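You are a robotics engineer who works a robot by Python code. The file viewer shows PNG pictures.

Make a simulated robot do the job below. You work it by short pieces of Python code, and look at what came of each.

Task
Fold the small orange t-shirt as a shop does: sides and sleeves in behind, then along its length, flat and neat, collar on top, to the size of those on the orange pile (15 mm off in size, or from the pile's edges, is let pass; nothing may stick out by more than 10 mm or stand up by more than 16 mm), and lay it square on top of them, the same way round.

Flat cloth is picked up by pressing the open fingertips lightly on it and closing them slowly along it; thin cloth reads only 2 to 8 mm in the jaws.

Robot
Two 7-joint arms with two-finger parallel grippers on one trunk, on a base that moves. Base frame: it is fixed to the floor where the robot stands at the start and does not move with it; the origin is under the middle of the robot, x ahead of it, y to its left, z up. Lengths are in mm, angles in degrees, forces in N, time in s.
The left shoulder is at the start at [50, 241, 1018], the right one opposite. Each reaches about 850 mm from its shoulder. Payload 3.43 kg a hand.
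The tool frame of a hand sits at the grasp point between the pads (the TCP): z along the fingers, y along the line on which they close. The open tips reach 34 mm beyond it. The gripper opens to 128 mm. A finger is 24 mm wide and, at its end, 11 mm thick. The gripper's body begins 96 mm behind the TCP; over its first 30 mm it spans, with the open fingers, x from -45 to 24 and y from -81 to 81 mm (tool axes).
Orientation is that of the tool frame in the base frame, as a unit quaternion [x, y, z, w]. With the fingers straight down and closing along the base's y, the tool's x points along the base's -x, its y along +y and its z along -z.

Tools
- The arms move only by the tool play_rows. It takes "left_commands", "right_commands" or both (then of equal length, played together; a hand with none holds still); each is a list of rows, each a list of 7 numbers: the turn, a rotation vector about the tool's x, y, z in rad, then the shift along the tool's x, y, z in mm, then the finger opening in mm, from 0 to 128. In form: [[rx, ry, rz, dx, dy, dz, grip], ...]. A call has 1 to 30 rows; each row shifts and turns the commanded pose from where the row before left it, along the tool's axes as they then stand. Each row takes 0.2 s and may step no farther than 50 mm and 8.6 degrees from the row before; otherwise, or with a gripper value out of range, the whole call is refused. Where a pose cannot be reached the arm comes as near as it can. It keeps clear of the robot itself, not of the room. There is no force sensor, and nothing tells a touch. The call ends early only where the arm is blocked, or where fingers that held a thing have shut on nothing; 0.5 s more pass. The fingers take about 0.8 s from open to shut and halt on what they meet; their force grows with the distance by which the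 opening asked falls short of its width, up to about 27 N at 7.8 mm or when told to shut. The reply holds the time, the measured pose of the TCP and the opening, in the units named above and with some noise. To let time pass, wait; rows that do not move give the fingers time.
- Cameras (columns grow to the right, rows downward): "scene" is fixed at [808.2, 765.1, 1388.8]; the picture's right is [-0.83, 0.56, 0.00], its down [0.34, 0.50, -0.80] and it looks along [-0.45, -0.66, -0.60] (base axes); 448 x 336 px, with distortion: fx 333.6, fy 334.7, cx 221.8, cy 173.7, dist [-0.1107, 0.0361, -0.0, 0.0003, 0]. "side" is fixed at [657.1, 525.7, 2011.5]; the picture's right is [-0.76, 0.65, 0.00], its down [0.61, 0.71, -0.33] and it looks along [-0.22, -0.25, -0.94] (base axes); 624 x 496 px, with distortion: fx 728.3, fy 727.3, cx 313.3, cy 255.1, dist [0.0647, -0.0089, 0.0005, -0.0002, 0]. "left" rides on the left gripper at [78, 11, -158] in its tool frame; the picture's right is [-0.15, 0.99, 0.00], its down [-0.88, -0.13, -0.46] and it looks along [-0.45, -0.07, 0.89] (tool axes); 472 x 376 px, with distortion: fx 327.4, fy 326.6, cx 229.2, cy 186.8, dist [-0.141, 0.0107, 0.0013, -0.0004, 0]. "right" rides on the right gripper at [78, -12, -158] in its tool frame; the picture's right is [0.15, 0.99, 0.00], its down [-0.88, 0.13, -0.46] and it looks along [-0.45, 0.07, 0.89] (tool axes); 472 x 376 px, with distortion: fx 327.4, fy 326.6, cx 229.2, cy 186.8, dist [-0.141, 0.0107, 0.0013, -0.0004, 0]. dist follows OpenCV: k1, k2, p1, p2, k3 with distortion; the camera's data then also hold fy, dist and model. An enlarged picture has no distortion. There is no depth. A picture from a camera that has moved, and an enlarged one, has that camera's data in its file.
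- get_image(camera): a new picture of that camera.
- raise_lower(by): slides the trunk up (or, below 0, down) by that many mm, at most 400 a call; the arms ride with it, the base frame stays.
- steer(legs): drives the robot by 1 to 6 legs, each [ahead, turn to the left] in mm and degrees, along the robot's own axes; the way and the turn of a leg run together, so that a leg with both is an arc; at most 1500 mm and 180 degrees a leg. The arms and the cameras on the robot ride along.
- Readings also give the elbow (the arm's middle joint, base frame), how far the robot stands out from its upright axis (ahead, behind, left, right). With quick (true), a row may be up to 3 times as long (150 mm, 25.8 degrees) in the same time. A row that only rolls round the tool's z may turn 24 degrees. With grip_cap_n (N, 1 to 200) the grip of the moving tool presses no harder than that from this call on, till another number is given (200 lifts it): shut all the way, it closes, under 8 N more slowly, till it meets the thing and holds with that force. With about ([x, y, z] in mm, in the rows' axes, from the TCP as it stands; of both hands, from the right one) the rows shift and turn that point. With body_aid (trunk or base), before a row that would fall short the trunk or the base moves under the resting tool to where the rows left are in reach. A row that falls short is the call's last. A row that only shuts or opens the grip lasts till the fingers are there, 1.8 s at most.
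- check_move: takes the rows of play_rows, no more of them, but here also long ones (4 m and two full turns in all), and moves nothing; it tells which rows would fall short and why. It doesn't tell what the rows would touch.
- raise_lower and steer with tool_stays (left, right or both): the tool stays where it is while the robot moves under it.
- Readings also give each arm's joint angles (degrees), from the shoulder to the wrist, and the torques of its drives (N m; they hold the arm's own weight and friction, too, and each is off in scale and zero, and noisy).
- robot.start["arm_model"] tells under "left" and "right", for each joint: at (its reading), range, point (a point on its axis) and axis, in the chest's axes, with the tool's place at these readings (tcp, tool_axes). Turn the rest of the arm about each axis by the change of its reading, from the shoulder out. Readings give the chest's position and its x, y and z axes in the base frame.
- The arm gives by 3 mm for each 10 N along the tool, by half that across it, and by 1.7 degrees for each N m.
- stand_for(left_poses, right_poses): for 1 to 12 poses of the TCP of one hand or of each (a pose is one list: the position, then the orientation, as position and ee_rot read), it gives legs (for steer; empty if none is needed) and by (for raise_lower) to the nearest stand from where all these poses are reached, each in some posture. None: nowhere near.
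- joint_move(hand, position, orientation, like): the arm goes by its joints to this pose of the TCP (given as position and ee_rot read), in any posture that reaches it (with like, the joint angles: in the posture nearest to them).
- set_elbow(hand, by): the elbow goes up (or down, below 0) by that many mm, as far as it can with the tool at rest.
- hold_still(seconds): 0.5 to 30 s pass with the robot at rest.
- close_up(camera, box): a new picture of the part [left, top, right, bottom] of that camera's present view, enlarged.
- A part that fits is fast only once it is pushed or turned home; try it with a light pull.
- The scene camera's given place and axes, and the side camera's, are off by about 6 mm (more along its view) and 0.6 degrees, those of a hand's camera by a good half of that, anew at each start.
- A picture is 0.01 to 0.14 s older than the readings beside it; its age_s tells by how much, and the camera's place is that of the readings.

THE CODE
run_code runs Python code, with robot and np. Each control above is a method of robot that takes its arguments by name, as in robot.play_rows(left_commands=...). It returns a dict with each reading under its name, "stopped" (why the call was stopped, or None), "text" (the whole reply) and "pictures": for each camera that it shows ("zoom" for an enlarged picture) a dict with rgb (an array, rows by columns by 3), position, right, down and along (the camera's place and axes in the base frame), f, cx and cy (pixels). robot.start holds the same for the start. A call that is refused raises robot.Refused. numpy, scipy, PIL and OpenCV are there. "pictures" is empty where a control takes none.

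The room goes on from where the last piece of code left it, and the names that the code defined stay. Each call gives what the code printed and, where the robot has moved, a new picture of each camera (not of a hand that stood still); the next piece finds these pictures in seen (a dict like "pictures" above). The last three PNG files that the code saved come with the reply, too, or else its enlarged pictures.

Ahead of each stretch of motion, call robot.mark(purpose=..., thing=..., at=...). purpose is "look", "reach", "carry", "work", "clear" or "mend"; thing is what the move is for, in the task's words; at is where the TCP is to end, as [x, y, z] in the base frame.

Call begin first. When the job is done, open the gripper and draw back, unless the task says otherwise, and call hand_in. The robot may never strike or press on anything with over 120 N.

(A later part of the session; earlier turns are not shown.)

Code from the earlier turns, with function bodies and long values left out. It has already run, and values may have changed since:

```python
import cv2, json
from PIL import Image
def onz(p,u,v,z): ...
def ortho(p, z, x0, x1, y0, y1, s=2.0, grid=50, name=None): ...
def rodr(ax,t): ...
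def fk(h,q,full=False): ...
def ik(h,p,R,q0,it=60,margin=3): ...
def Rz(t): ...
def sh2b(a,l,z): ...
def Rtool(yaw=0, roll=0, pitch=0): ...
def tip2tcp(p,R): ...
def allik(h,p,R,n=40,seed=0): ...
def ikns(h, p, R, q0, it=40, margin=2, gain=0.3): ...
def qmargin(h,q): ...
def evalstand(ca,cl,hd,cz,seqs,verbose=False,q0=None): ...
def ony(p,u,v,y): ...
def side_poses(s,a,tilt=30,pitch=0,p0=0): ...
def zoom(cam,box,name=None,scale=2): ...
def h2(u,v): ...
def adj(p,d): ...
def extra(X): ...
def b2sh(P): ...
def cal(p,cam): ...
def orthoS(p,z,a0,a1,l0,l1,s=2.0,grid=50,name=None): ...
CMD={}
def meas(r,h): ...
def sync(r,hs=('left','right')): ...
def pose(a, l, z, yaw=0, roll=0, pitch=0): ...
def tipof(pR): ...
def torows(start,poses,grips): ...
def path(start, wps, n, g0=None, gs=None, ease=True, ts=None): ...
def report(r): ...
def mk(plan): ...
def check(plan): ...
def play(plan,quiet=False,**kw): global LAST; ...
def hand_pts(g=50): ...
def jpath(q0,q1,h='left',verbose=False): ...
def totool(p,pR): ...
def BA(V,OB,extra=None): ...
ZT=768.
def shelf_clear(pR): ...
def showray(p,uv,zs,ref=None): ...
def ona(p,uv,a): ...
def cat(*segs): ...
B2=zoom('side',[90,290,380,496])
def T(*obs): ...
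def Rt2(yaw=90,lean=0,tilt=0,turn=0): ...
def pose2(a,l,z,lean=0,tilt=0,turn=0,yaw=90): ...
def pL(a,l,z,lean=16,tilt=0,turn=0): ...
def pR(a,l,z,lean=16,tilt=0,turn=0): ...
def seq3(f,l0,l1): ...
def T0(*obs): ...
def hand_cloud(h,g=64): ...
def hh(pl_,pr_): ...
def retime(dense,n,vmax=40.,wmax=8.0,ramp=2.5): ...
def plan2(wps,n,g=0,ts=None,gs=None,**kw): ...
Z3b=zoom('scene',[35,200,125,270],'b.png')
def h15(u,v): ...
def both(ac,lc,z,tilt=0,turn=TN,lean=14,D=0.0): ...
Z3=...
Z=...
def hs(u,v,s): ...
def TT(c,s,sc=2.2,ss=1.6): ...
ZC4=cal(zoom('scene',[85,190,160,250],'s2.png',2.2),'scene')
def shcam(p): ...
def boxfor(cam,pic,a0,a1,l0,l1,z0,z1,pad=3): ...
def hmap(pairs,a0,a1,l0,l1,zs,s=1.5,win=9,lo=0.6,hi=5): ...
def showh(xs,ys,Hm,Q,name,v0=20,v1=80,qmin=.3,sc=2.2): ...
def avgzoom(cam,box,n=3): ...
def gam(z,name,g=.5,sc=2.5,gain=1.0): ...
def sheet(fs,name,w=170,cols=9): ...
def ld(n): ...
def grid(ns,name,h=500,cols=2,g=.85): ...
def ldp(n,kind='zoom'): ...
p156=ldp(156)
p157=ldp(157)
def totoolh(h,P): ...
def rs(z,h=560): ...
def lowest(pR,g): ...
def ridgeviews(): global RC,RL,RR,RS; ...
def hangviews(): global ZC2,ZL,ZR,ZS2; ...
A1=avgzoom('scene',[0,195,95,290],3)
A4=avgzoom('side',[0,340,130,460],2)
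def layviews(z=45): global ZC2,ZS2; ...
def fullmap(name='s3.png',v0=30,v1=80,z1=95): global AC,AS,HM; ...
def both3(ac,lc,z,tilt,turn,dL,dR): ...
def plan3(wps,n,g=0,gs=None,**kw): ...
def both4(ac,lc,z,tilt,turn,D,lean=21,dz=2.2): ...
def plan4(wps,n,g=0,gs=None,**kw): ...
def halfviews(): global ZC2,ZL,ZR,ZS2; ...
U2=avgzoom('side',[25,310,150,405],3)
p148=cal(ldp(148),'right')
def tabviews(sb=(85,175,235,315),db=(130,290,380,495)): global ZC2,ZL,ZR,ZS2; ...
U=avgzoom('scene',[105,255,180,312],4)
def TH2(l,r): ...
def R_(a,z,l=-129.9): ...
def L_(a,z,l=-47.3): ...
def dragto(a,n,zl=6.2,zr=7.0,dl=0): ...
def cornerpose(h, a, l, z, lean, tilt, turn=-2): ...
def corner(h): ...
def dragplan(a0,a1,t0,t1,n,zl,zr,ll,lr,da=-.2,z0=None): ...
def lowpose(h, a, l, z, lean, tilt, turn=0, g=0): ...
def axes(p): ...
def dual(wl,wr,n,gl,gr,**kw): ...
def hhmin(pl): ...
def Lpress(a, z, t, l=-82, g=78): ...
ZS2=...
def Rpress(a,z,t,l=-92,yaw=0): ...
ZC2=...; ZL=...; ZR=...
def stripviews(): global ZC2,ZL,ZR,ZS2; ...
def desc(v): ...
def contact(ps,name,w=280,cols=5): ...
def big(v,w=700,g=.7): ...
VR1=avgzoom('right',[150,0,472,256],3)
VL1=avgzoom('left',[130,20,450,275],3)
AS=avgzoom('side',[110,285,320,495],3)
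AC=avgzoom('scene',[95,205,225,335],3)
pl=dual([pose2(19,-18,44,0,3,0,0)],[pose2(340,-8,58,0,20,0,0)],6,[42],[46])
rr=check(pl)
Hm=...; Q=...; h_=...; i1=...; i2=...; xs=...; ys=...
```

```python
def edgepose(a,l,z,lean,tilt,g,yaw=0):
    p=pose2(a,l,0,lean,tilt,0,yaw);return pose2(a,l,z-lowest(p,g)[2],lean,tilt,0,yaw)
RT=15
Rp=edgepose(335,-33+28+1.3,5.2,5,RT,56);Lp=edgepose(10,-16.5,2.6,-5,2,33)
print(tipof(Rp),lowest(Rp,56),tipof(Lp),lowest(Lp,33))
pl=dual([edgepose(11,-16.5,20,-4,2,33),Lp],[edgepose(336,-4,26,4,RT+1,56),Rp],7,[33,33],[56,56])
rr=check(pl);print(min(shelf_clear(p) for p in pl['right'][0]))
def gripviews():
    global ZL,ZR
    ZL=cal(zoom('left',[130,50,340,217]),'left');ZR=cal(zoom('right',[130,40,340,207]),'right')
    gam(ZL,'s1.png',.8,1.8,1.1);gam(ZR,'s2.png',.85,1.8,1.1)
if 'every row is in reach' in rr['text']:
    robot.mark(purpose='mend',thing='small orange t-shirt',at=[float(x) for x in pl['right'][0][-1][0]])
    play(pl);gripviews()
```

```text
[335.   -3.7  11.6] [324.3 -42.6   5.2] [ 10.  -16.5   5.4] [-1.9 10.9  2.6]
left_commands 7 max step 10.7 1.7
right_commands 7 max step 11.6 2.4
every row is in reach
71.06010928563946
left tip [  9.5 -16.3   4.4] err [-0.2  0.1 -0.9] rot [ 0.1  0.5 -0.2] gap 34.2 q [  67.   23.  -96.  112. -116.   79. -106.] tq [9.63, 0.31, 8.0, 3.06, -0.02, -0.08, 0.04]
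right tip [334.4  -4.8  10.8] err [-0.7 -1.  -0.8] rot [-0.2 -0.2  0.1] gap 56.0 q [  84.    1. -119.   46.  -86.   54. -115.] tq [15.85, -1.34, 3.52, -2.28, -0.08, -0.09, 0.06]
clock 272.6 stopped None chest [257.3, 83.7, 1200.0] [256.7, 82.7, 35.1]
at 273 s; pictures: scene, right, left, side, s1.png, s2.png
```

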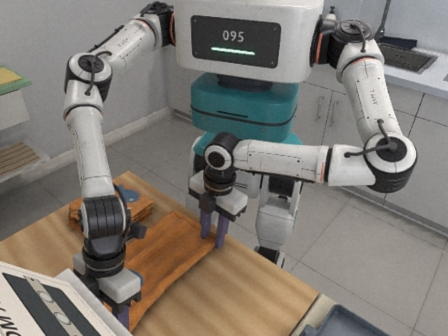

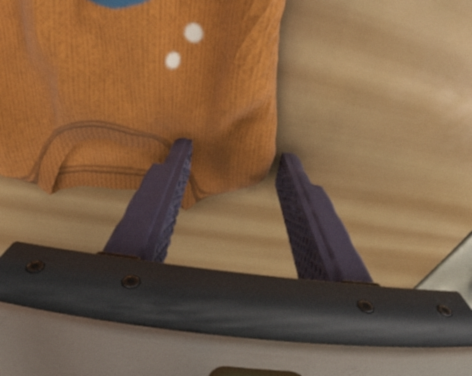

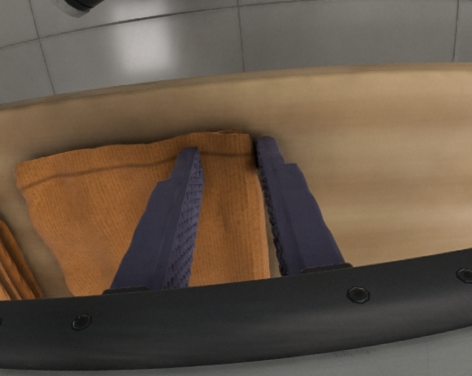

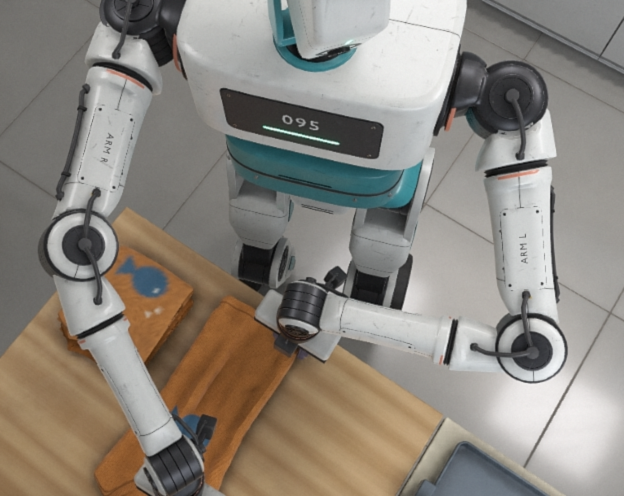

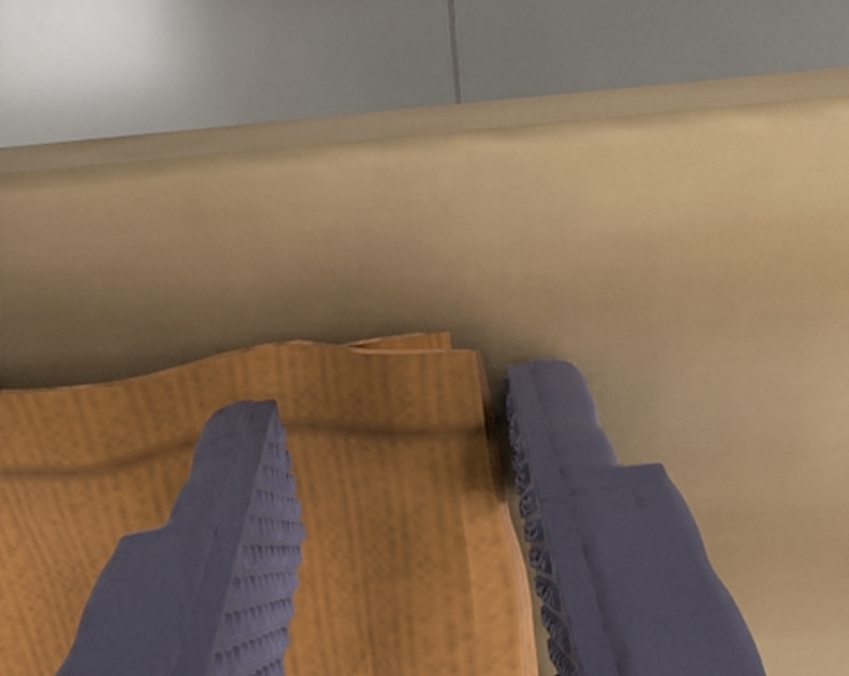

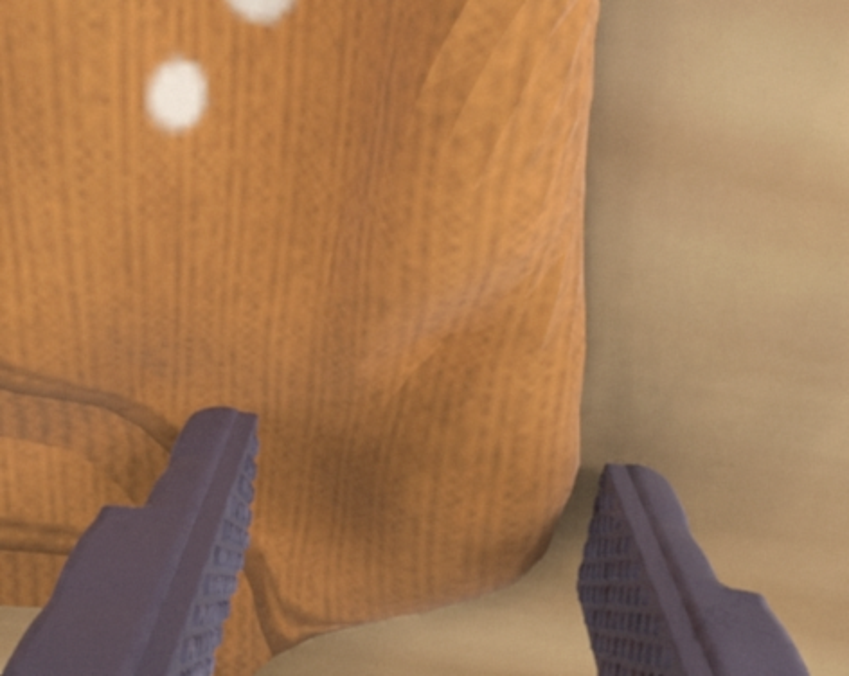

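```python
def Rin(g,z):return edgepose(335,-33+g/2+1.3,z,5,RT,g)
def Lin(g,z):return edgepose(10,-16.5,z,-5,2,g)
gR=[49,42,35,28];gL=[29,25,21,17]
pl={'left':([Lin(g,z) for g,z in zip(gL,[2.4,2.4,2.5,2.7])],gL),'right':([Rin(g,z) for g,z in zip(gR,[5.2,5.2,5.4,5.8])],gR)}
robot.mark(purpose='mend',thing='small orange t-shirt',at=[float(x) for x in pl['right'][0][-1][0]])
play(pl);gripviews()
```

```text
left tip [  9.5 -16.8   4.7] err [-0.2 -0.1 -0.1] rot [-0.2  0.4 -0.3] gap 15.9 q [  67.   24.  -96.  112. -116.   78. -106.] tq [9.34, 0.9, 6.78, 2.78, -0.02, 0.17, -0.01]
right tip [334.2 -19.    9.9] err [-0.8 -1.3 -1.1] rot [ 0.1 -0.  -0. ] gap 26.7 q [  85.    4. -120.   50.  -87.   53. -114.] tq [16.5, -0.3, 3.78, -2.09, -0.12, -0.04, 0.0]
clock 273.8 stopped None chest [257.3, 83.6, 1200.0] [256.7, 82.8, 35.1]
at 274 s; pictures: scene, right, left, side, s1.png, s2.png
```

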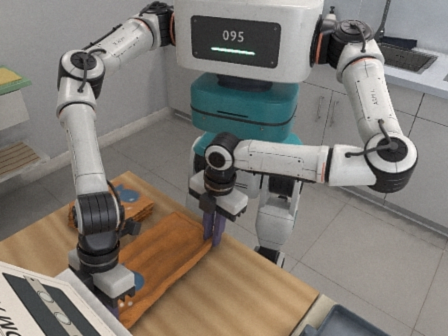

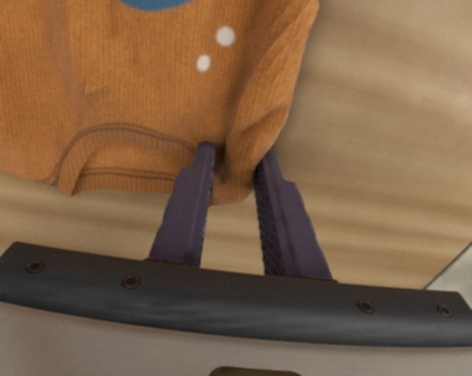

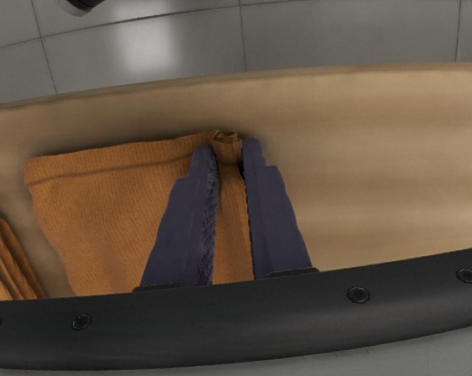

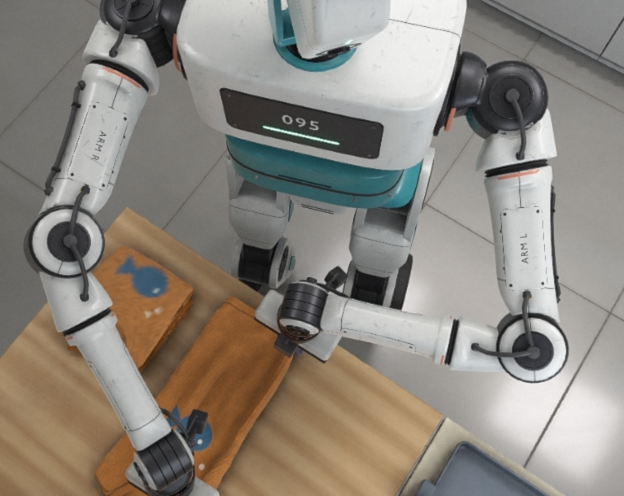

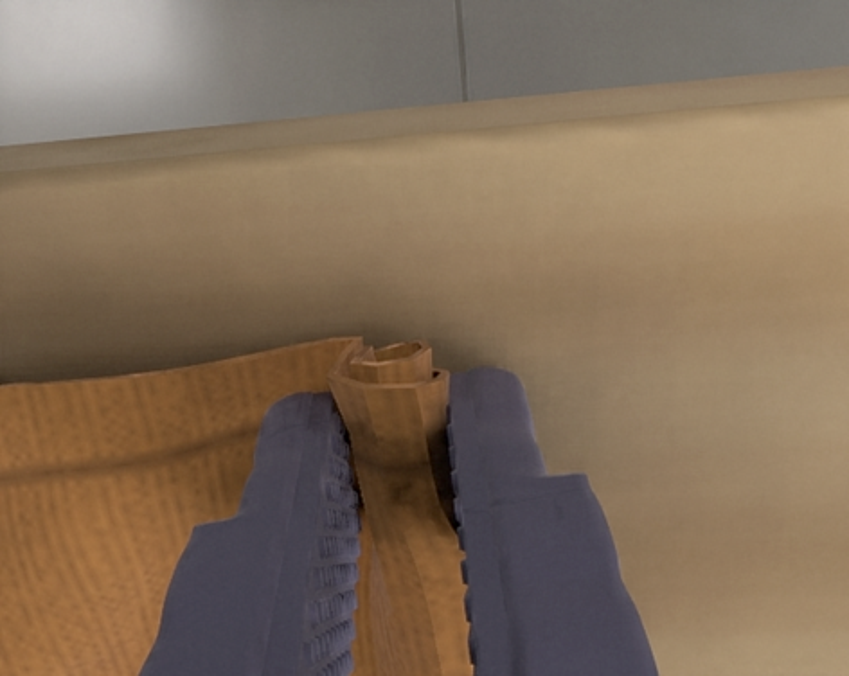

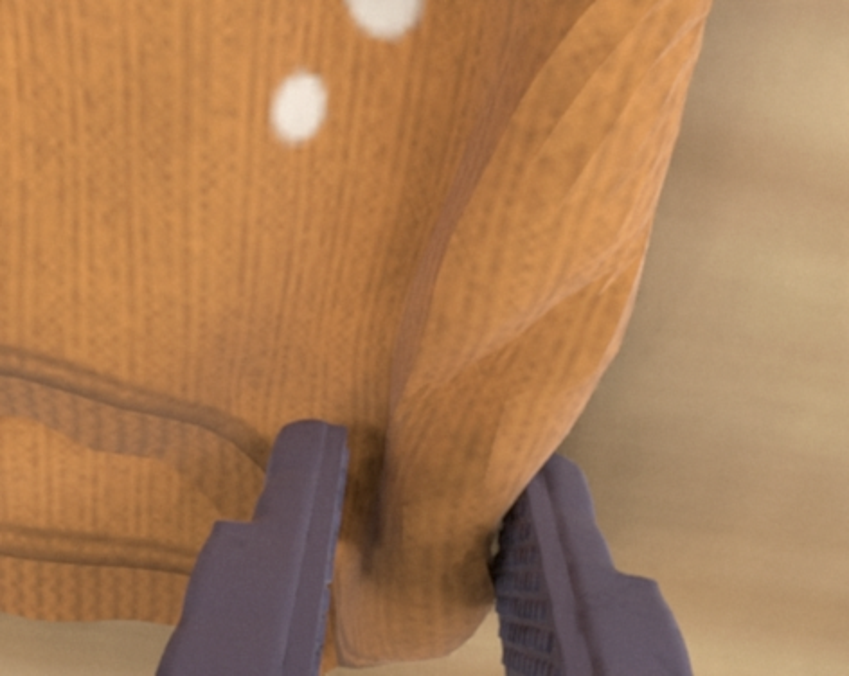

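```python
gR=[21,15,0,0];gL=[13,13,0,0]
pl={'left':([Lin(13,3.0)]*4,gL),'right':([Rin(21,7.5),Rin(15,9.5),Rin(13,10),Rin(13,10)],gR)}
robot.mark(purpose='mend',thing='small orange t-shirt',at=[float(x) for x in pl['right'][0][-1][0]])
play(pl);gripviews()
```

```text
left tip [  9.9 -16.5   5.2] err [0.1 0.1 0.3] rot [-0.1  0.3 -0.2] gap 5.7 q [  67.   24.  -96.  112. -116.   78. -106.] tq [9.02, -0.54, 6.6, 2.3, -0.13, 0.08, 0.07]
right tip [334.4 -26.6  13.3] err [-0.6 -1.5 -1.3] rot [ 0.1 -0.  -0. ] gap 4.5 q [  86.    6. -120.   53.  -87.   53. -113.] tq [16.97, -0.17, 4.28, -2.23, -0.1, 0.02, -0.01]
clock 275.2 stopped None chest [257.3, 83.7, 1199.9] [256.7, 82.7, 35.1]
at 275 s; pictures: scene, right, left, side, s1.png, s2.png
```

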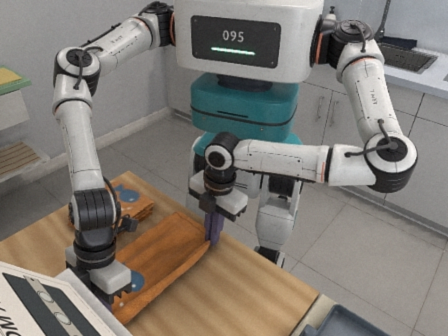

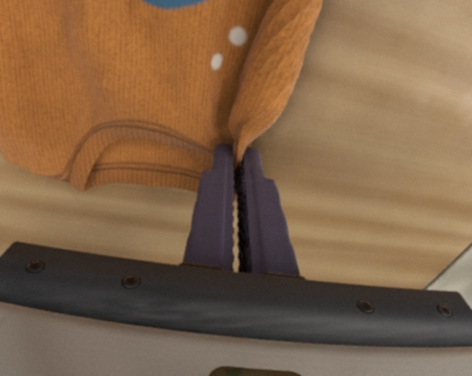

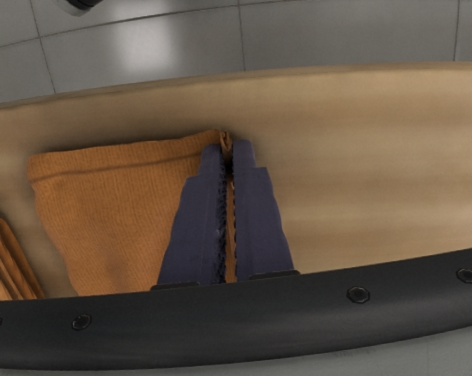

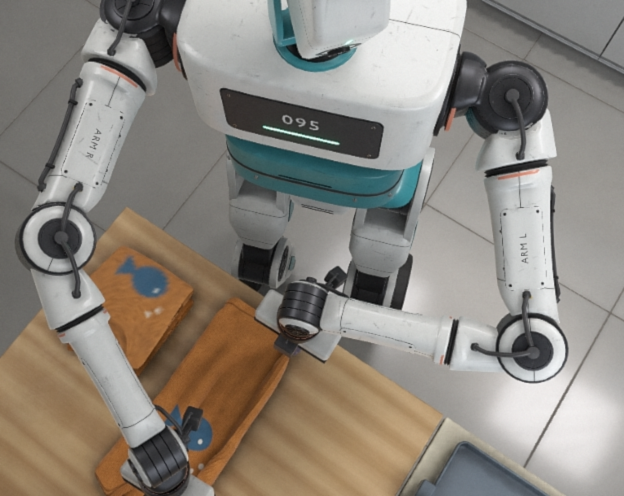

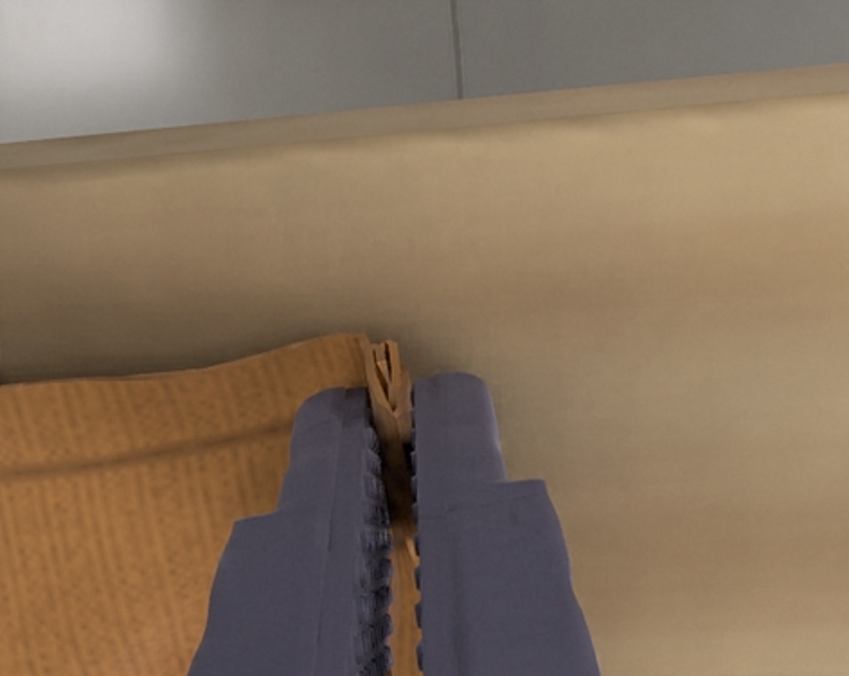

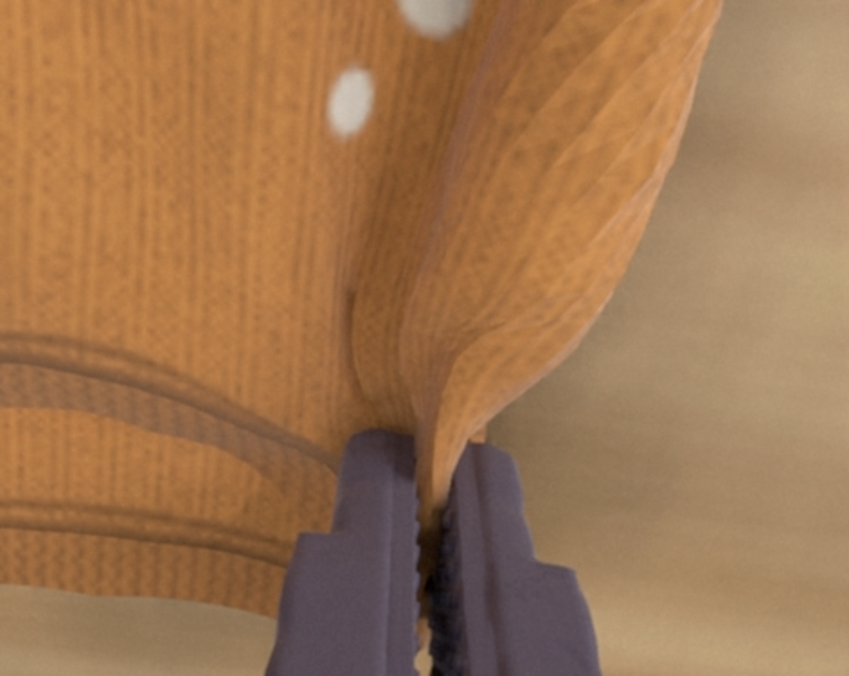

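```python
def page(l,z,roll=0,tilt=15,dl=0,dz=0,a0=9,span=327,tl=2):
    return pose2(a0,l,z,roll,tl,0,0),pose2(a0+span,l+dl,z+dz,roll,tilt,0,0)
def pageplan(wps,n,g=0,**kw):
    B=[page(*w) if isinstance(w,tuple) else page(**w) for w in wps]
    return dual([b[0] for b in B],[b[1] for b in B],n,[g]*len(B),[g]*len(B),**kw)
pl=pageplan([(-26,38,0,15,-6,5),(-50,78,0,15,-4,3),(-88,125,0,15,-2,0),(-112,165,0,15,0,0),(-114,196,0,15,0,0)],15)
rr=check(pl);print(min(shelf_clear(p) for p in pl['right'][0]),hhmin(pl))
def pageviews(sb=(60,150,235,320),db=(70,280,340,495)):
    global ZC2,ZS2,ZL,ZR
    ZC2=avgzoom('scene',sb,2);gam(ZC2,'s1.png',.8,2.4,1.1)
    ZS2=avgzoom('side',db,2);gam(ZS2,'s2.png',.9,1.5,1.1)
    ZL=cal(zoom('left',[0,0,472,376]),'left');ZR=cal(zoom('right',[0,0,472,376]),'right')
    Image.fromarray(np.hstack([rs(ZL),rs(ZR)])).save('s3.png')
if 'every row is in reach' in rr['text']:
    robot.mark(purpose='mend',thing='small orange t-shirt',at=[float(x) for x in pl['right'][0][-1][0]])
    play(pl);pageviews()
```

```text
left_commands 15 max step 18.8 2.3
right_commands 15 max step 17.7 2.5
every row is in reach
60.36407578740229 138
left tip [   9.4 -114.6  194.2] err [ 0.6 -0.6 -1.8] rot [ 0.1  0.4 -0.2] gap 5.0 q [ 87.   0. -82. 107. -92.  99. -91.] tq [10.25, -0.78, 9.61, 1.06, -0.05, 0.04, 0.03]
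right tip [ 336.  -115.6  194.5] err [-0.1 -1.6 -1.5] rot [ 0.1 -0.1  0.2] gap 4.5 q [ 109.   22. -118.   75.  -81.   70. -114.] tq [16.65, -0.79, 5.53, -2.96, -0.12, 0.13, 0.02]
clock 278.8 stopped None chest [257.6, 83.8, 1198.9] [256.7, 82.7, 35.1]
at 279 s; pictures: scene, right, left, side, s1.png, s2.png, s3.png
```

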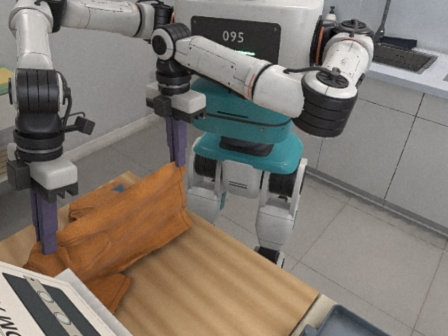

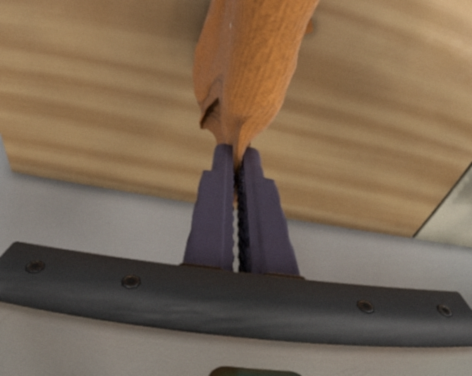

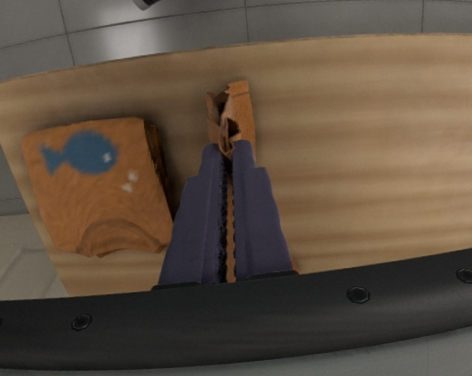

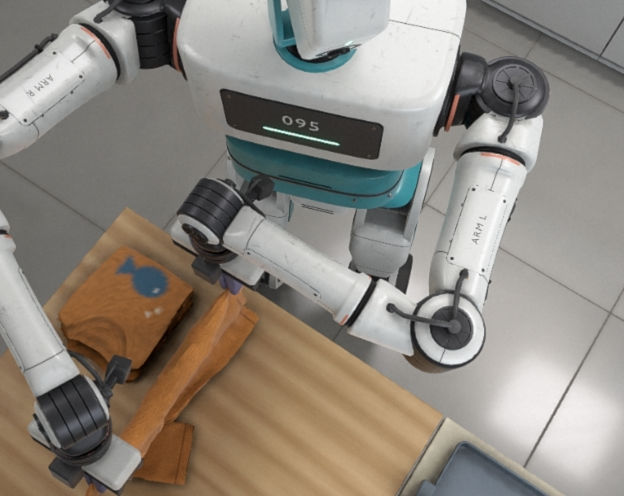

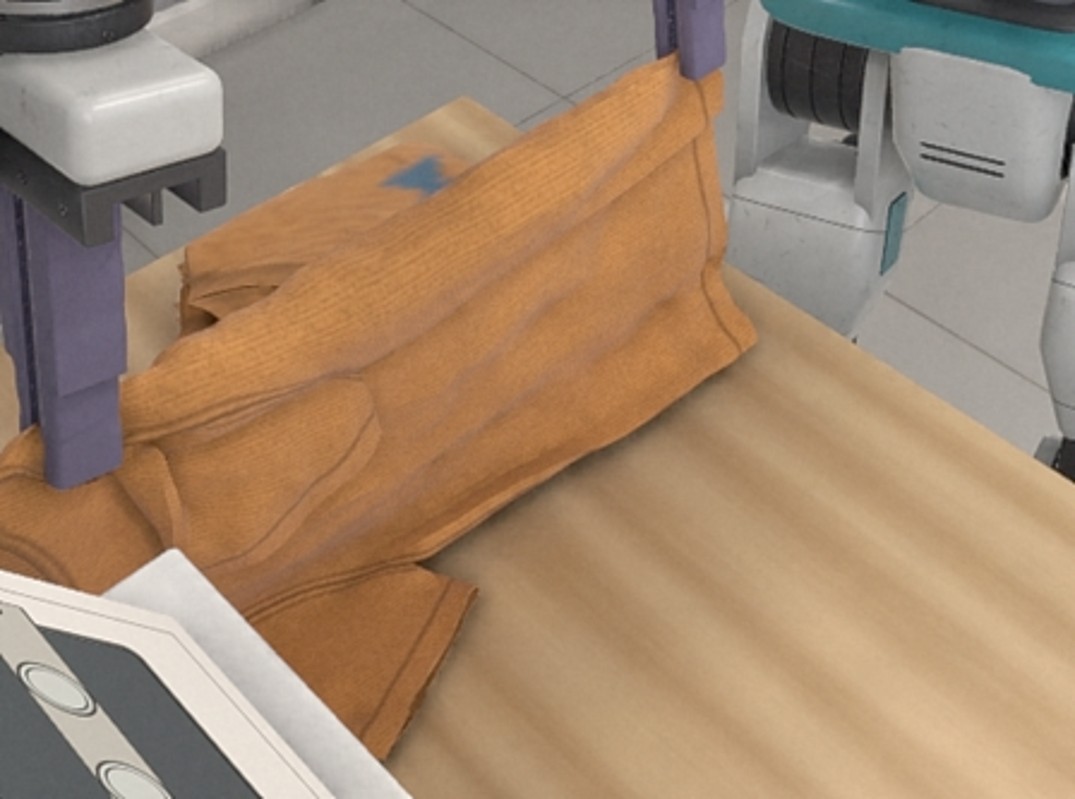

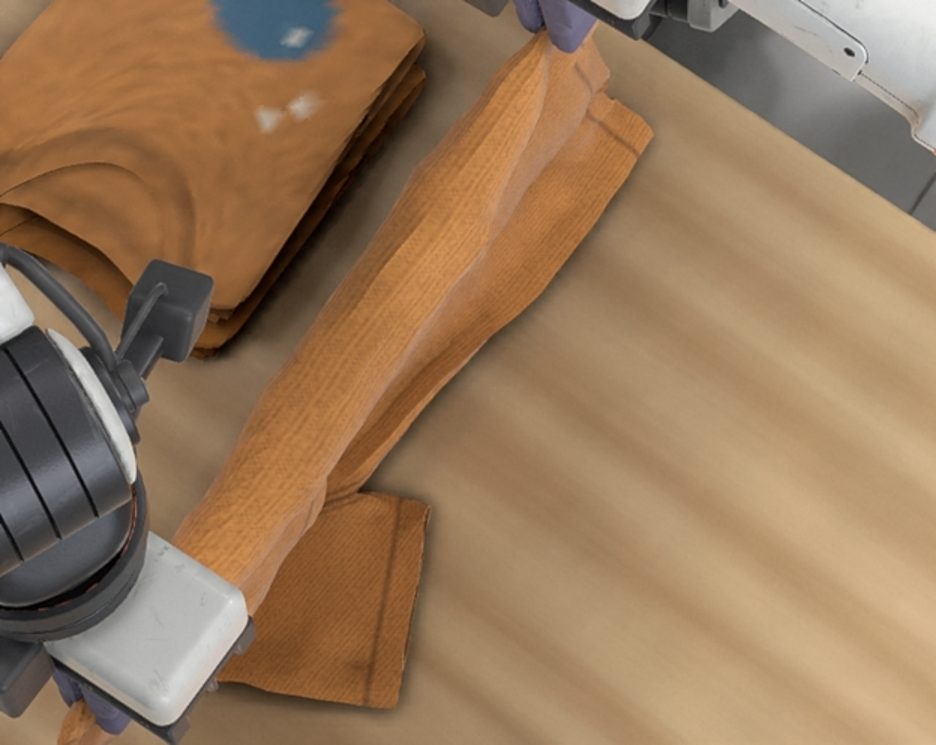

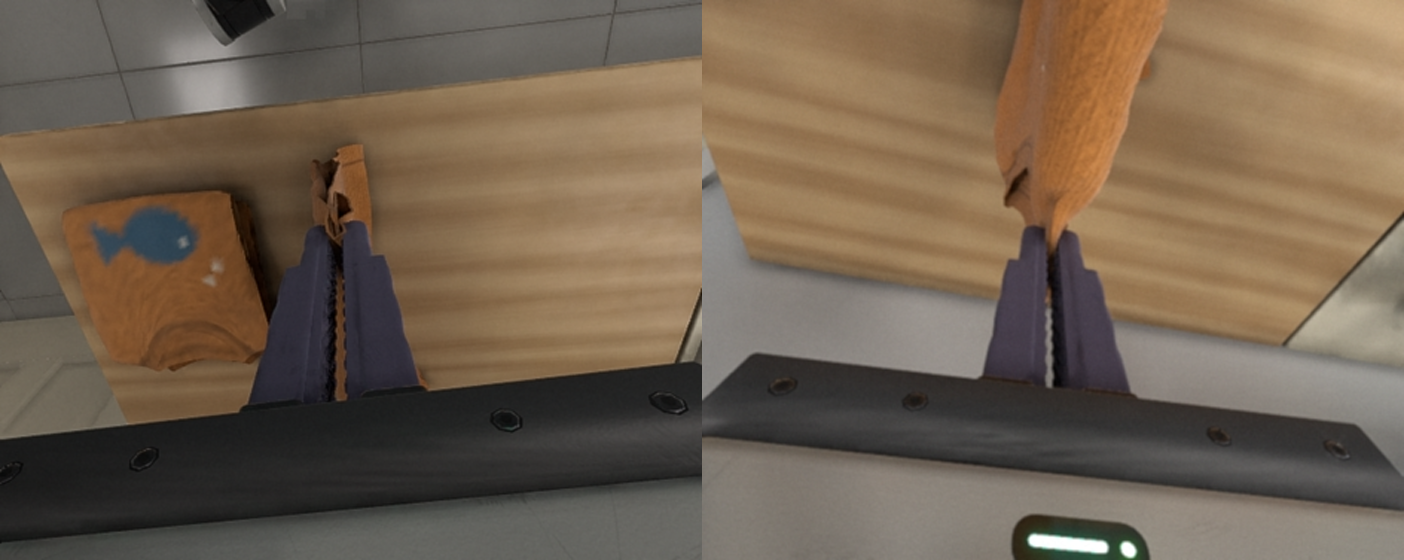

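```python
Z_=avgzoom('scene',(18,222,118,297),4);gam(Z_,'s1.png',.7,2.6,1.2)
Z2_=avgzoom('scene',(140,150,220,240),4);gam(Z2_,'s2.png',.7,2.0,1.2)
Z3_=avgzoom('right',(170,40,310,190),3);gam(Z3_,'s3.png',.8,2.0,1.1)
def onl(p,u,v,l):
    o=np.array(p['position']);d=onz(p,u,v,ZT)-o;o_=b2sh(o);d_=b2sh(o+d)-o_;t=(l-o_[1])/d_[1];X=o_+t*d_;X[2]-=ZT;return X.round(1)
for n_,uv_ in [('underarm',(345,375)),('cuff low',(380,420)),('seam at finger',(122,442)),('finger tip near',(122,468)),('finger tip far',(58,487)),('hem corner',(720,110)),('sleeve fold top',(160,447)),('cuff top?',(215,578))]:
    print(n_,onl(ZC2,*hs(*uv_,2.4),-104))
for n_,c,s in [('hemR',(756,340),(652,128)),('underarmR',(415,563),(358,492)),('cuff lo',(478,590),(430,505)),('cuff hi',(384,760),(398,708))]:print(n_,TT(c,s,2.4,1.5))
```

```text
underarm [ 232.7 -104.   160.6]
cuff low [ 223.4 -104.   124.6]
seam at finger [ 320.2 -104.   198.4]
finger tip near [ 323.8 -104.   187.3]
finger tip far [ 345. -104.  197.]
hem corner [   3.3 -104.   164.6]
sleeve fold top [ 309.1 -104.   185.4]
cuff top? [ 309.2 -104.   105.4]
hemR (array([ -4.8, -95.9,  -3.1]), array([0.5, 0.5]))
underarmR (array([ 219.7, -117.8,    8.5]), array([0.1, 0.1]))
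cuff lo (array([207.4, -86.8,   0.3]), array([0.4, 0.4]))
cuff hi (array([291.8, -46.5,   6.6]), array([0.4, 0.4]))
at 279 s; pictures: s1.png, s2.png, s3.png
```

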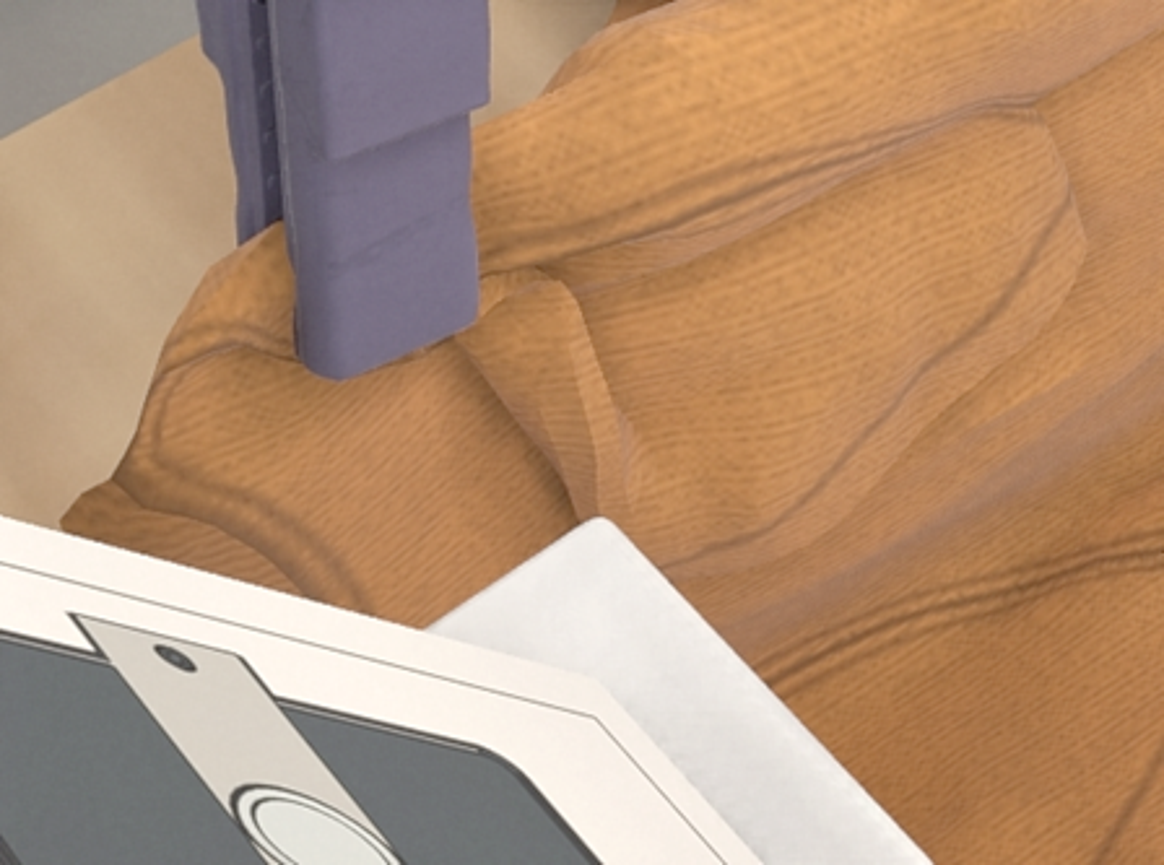

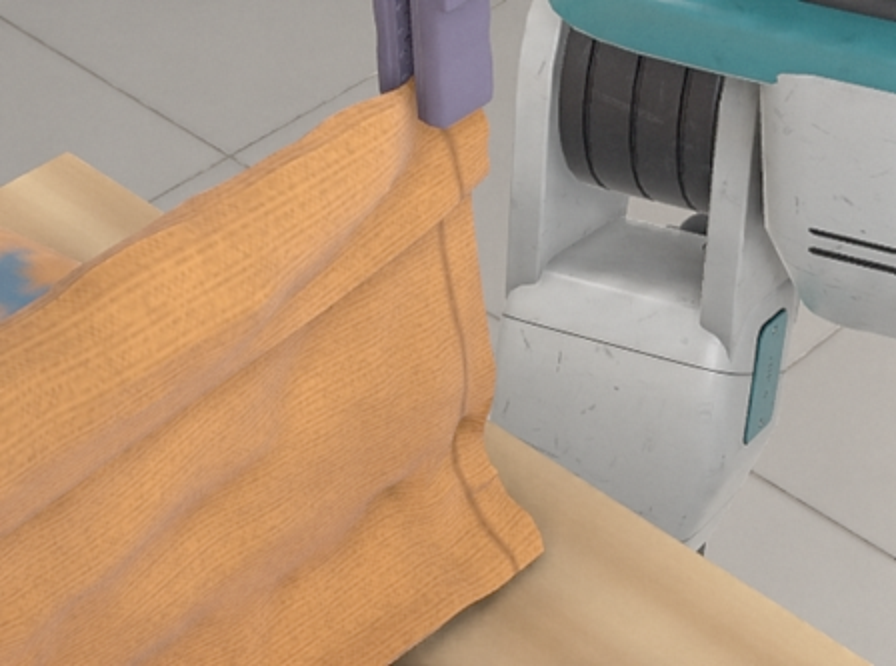

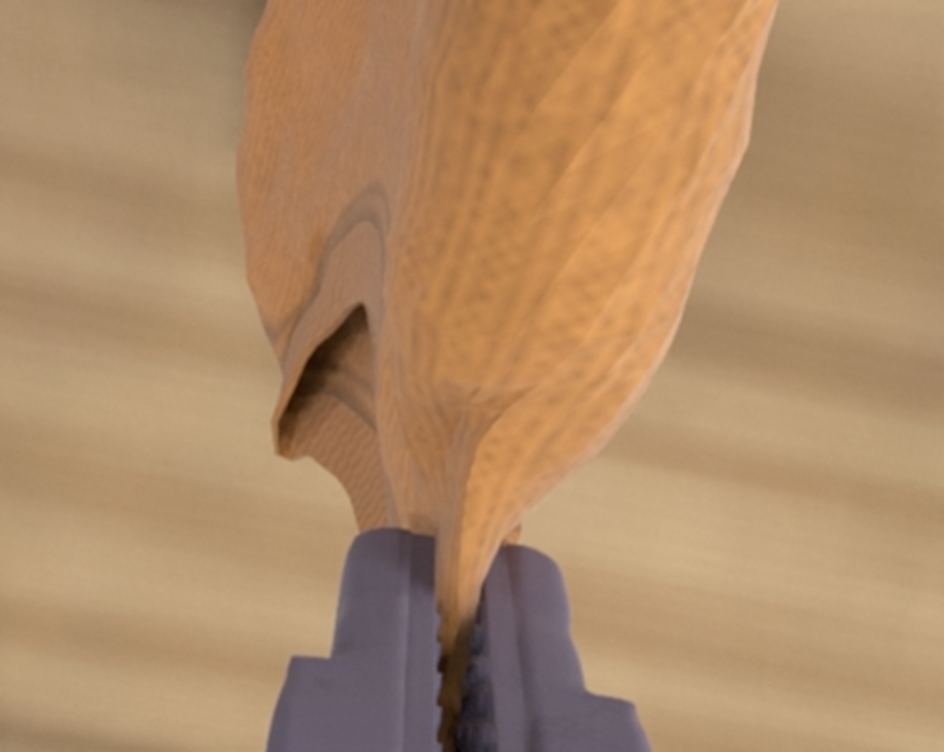

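```python
W_=lambda l,z,dl=0,tl=8,tilt=15,a0=20,dz=0,roll=0:dict(l=l,z=z,dl=dl,tl=tl,tilt=tilt,a0=a0,dz=dz,roll=roll)
p1=pageplan([W_(-140,232,0,6,15,15),W_(-185,250,-8,8),W_(-215,253,-17,8)],9)
c0=dict(CMD);CMD.update({h:p1[h][0][-1] for h in p1})
p2=pageplan([W_(-197,240,-17,8),W_(-172,196,-17,8),W_(-128,143,-17,6,16),W_(-75,92,-17,4,17)],13)
CMD.update(c0)
pl={h:cat(p1[h],p2[h]) for h in p1}
rr=check(pl);print(min(shelf_clear(p) for p in pl['right'][0]),hhmin(pl))
if 'every row is in reach' in rr['text']:
    robot.mark(purpose='mend',thing='small orange t-shirt',at=[float(x) for x in pl['right'][0][-1][0]])
    play(pl);pageviews()
```

```text
left_commands 22 max step 21.6 1.7
right_commands 22 max step 23.4 0.4
every row is in reach
78.64516402833256 138
left tip [ 20.  -73.8  89.9] err [ 0.1  1.  -2.1] rot [ 0.3  0.1 -0.3] gap 5.0 q [  87.    8. -101.  110. -101.   81.  -92.] tq [10.34, 0.2, 9.38, 1.68, -0.08, 0.05, 0.05]
right tip [347.  -93.9  90.2] err [ 0.1 -2.  -1.8] rot [0.2 0.2 0.1] gap 4.5 q [  98.   16. -121.   68.  -88.   60. -110.] tq [16.71, -0.5, 5.11, -2.29, -0.21, 0.02, -0.01]
clock 283.7 stopped None chest [257.6, 83.8, 1199.1] [256.7, 82.7, 35.1]
at 284 s; pictures: scene, right, left, side, s1.png, s2.png, s3.png
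```

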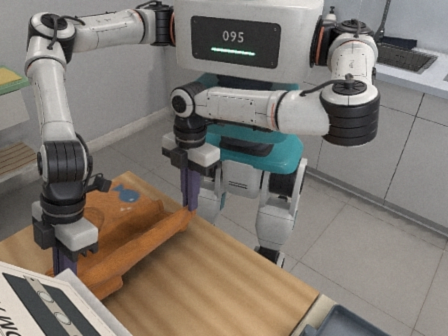

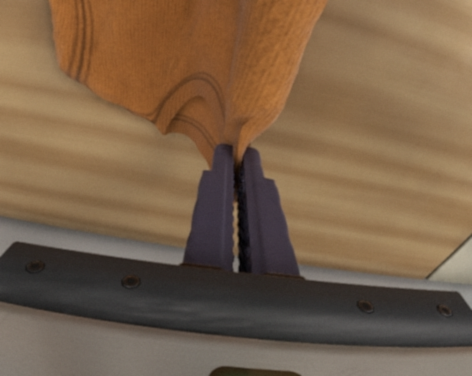

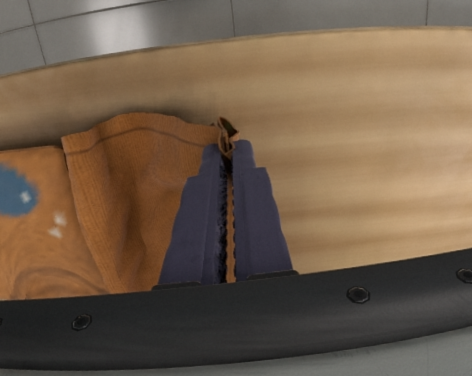

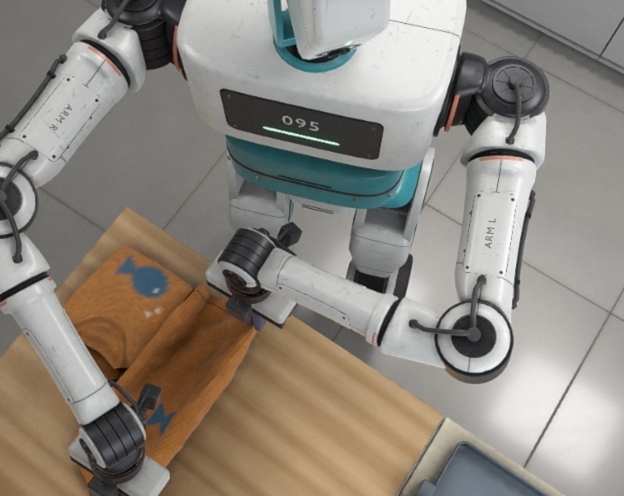

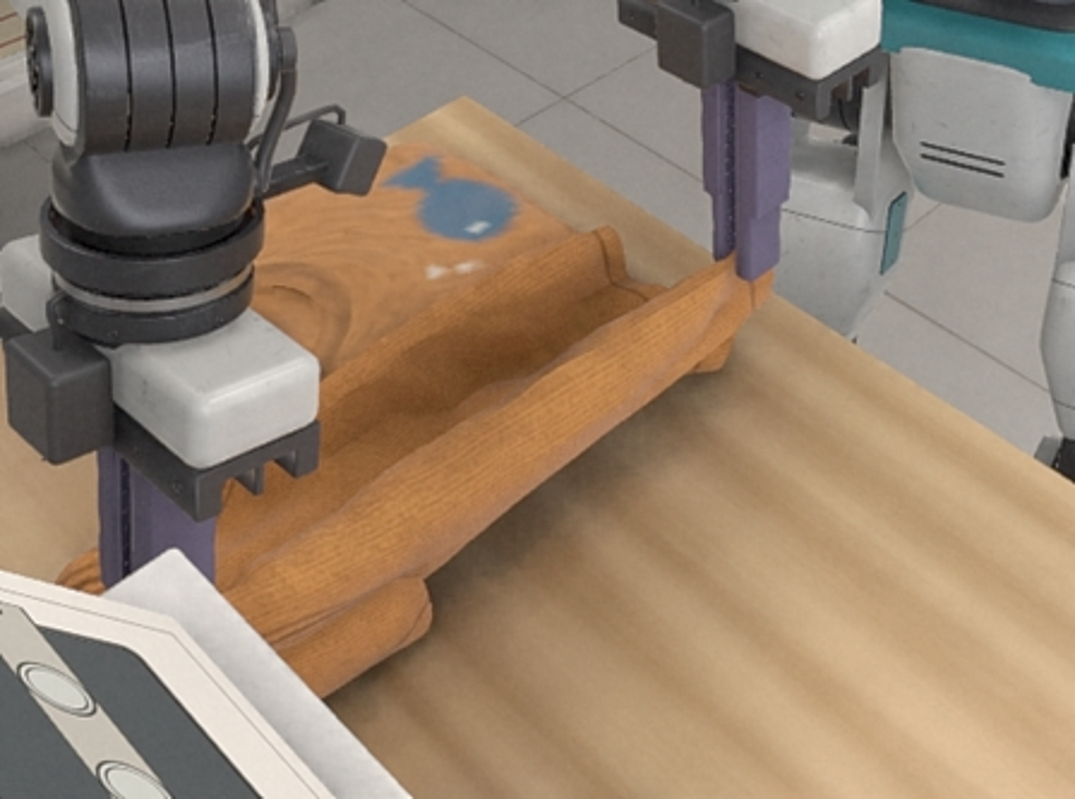

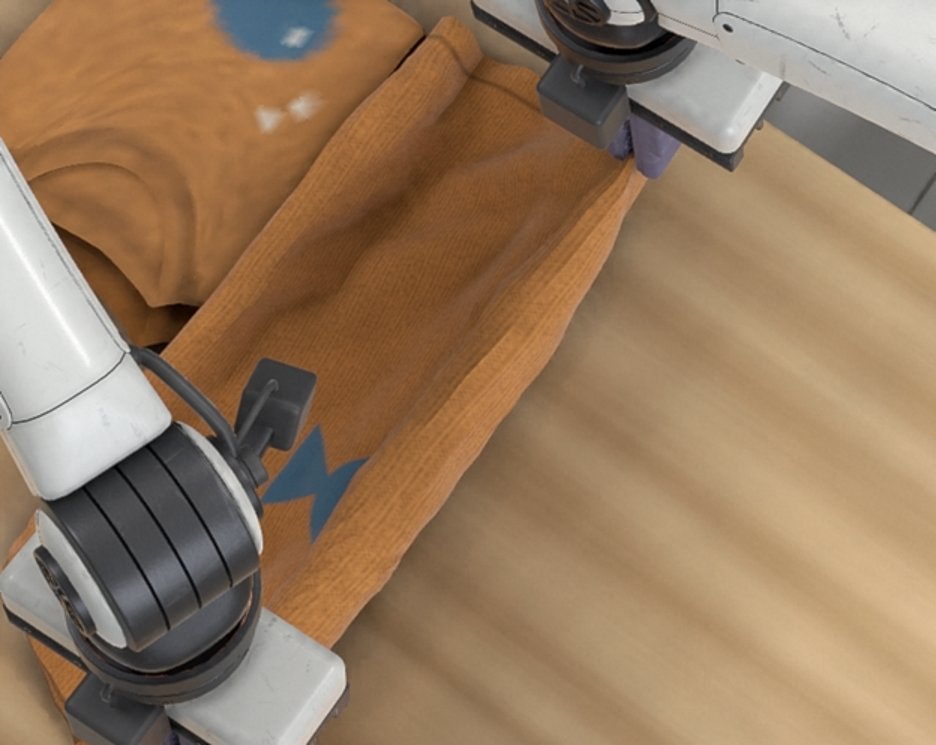

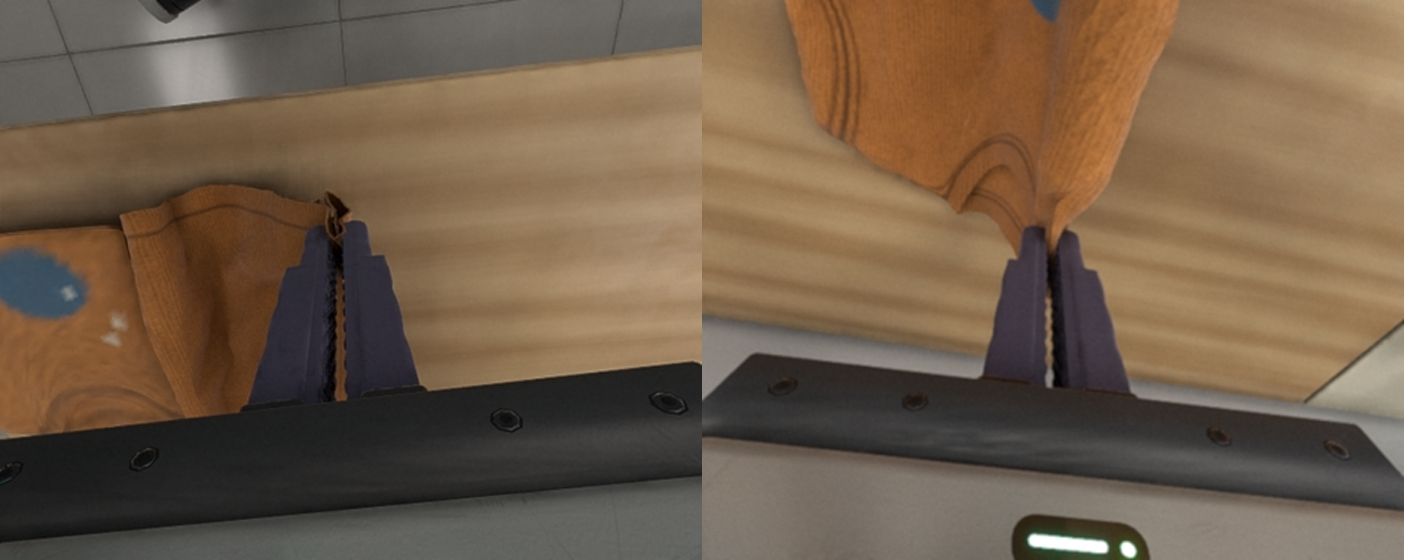

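```python
pl=pageplan([W_(-36,60,-17,3,18),W_(-2,30,-17,2,19,dz=2),W_(17,13,-17,2,20,dz=4)],10)
rr=check(pl);print(min(shelf_clear(p) for p in pl['right'][0]),hhmin(pl))
if 'every row is in reach' in rr['text']:
    robot.mark(purpose='mend',thing='small orange t-shirt',at=[float(x) for x in pl['right'][0][-1][0]])
    play(pl);pageviews((60,175,245,335),(70,280,370,495))
```

```text
left_commands 10 max step 17.3 0.5
right_commands 10 max step 17.0 0.4
every row is in reach
68.550826776835 124
left tip [19.9 18.3 11.6] err [-0.   1.1 -1.4] rot [ 0.3  0.2 -0.3] gap 5.0 q [  81.   22. -109.  111. -109.   72. -103.] tq [11.24, -0.27, 8.77, 2.16, -0.05, 0.21, 0.07]
right tip [346.3  -1.6  15. ] err [-0.6 -1.8 -1.9] rot [0.1 0.1 0.3] gap 4.5 q [  84.   -4. -121.   42.  -90.   57. -111.] tq [17.45, -0.28, 3.4, -2.67, -0.17, -0.06, -0.01]
clock 286.3 stopped None chest [257.5, 83.8, 1199.1] [256.7, 82.7, 35.1]
at 288 s; pictures: scene, right, left, side, s1.png, s2.png, s3.png
```

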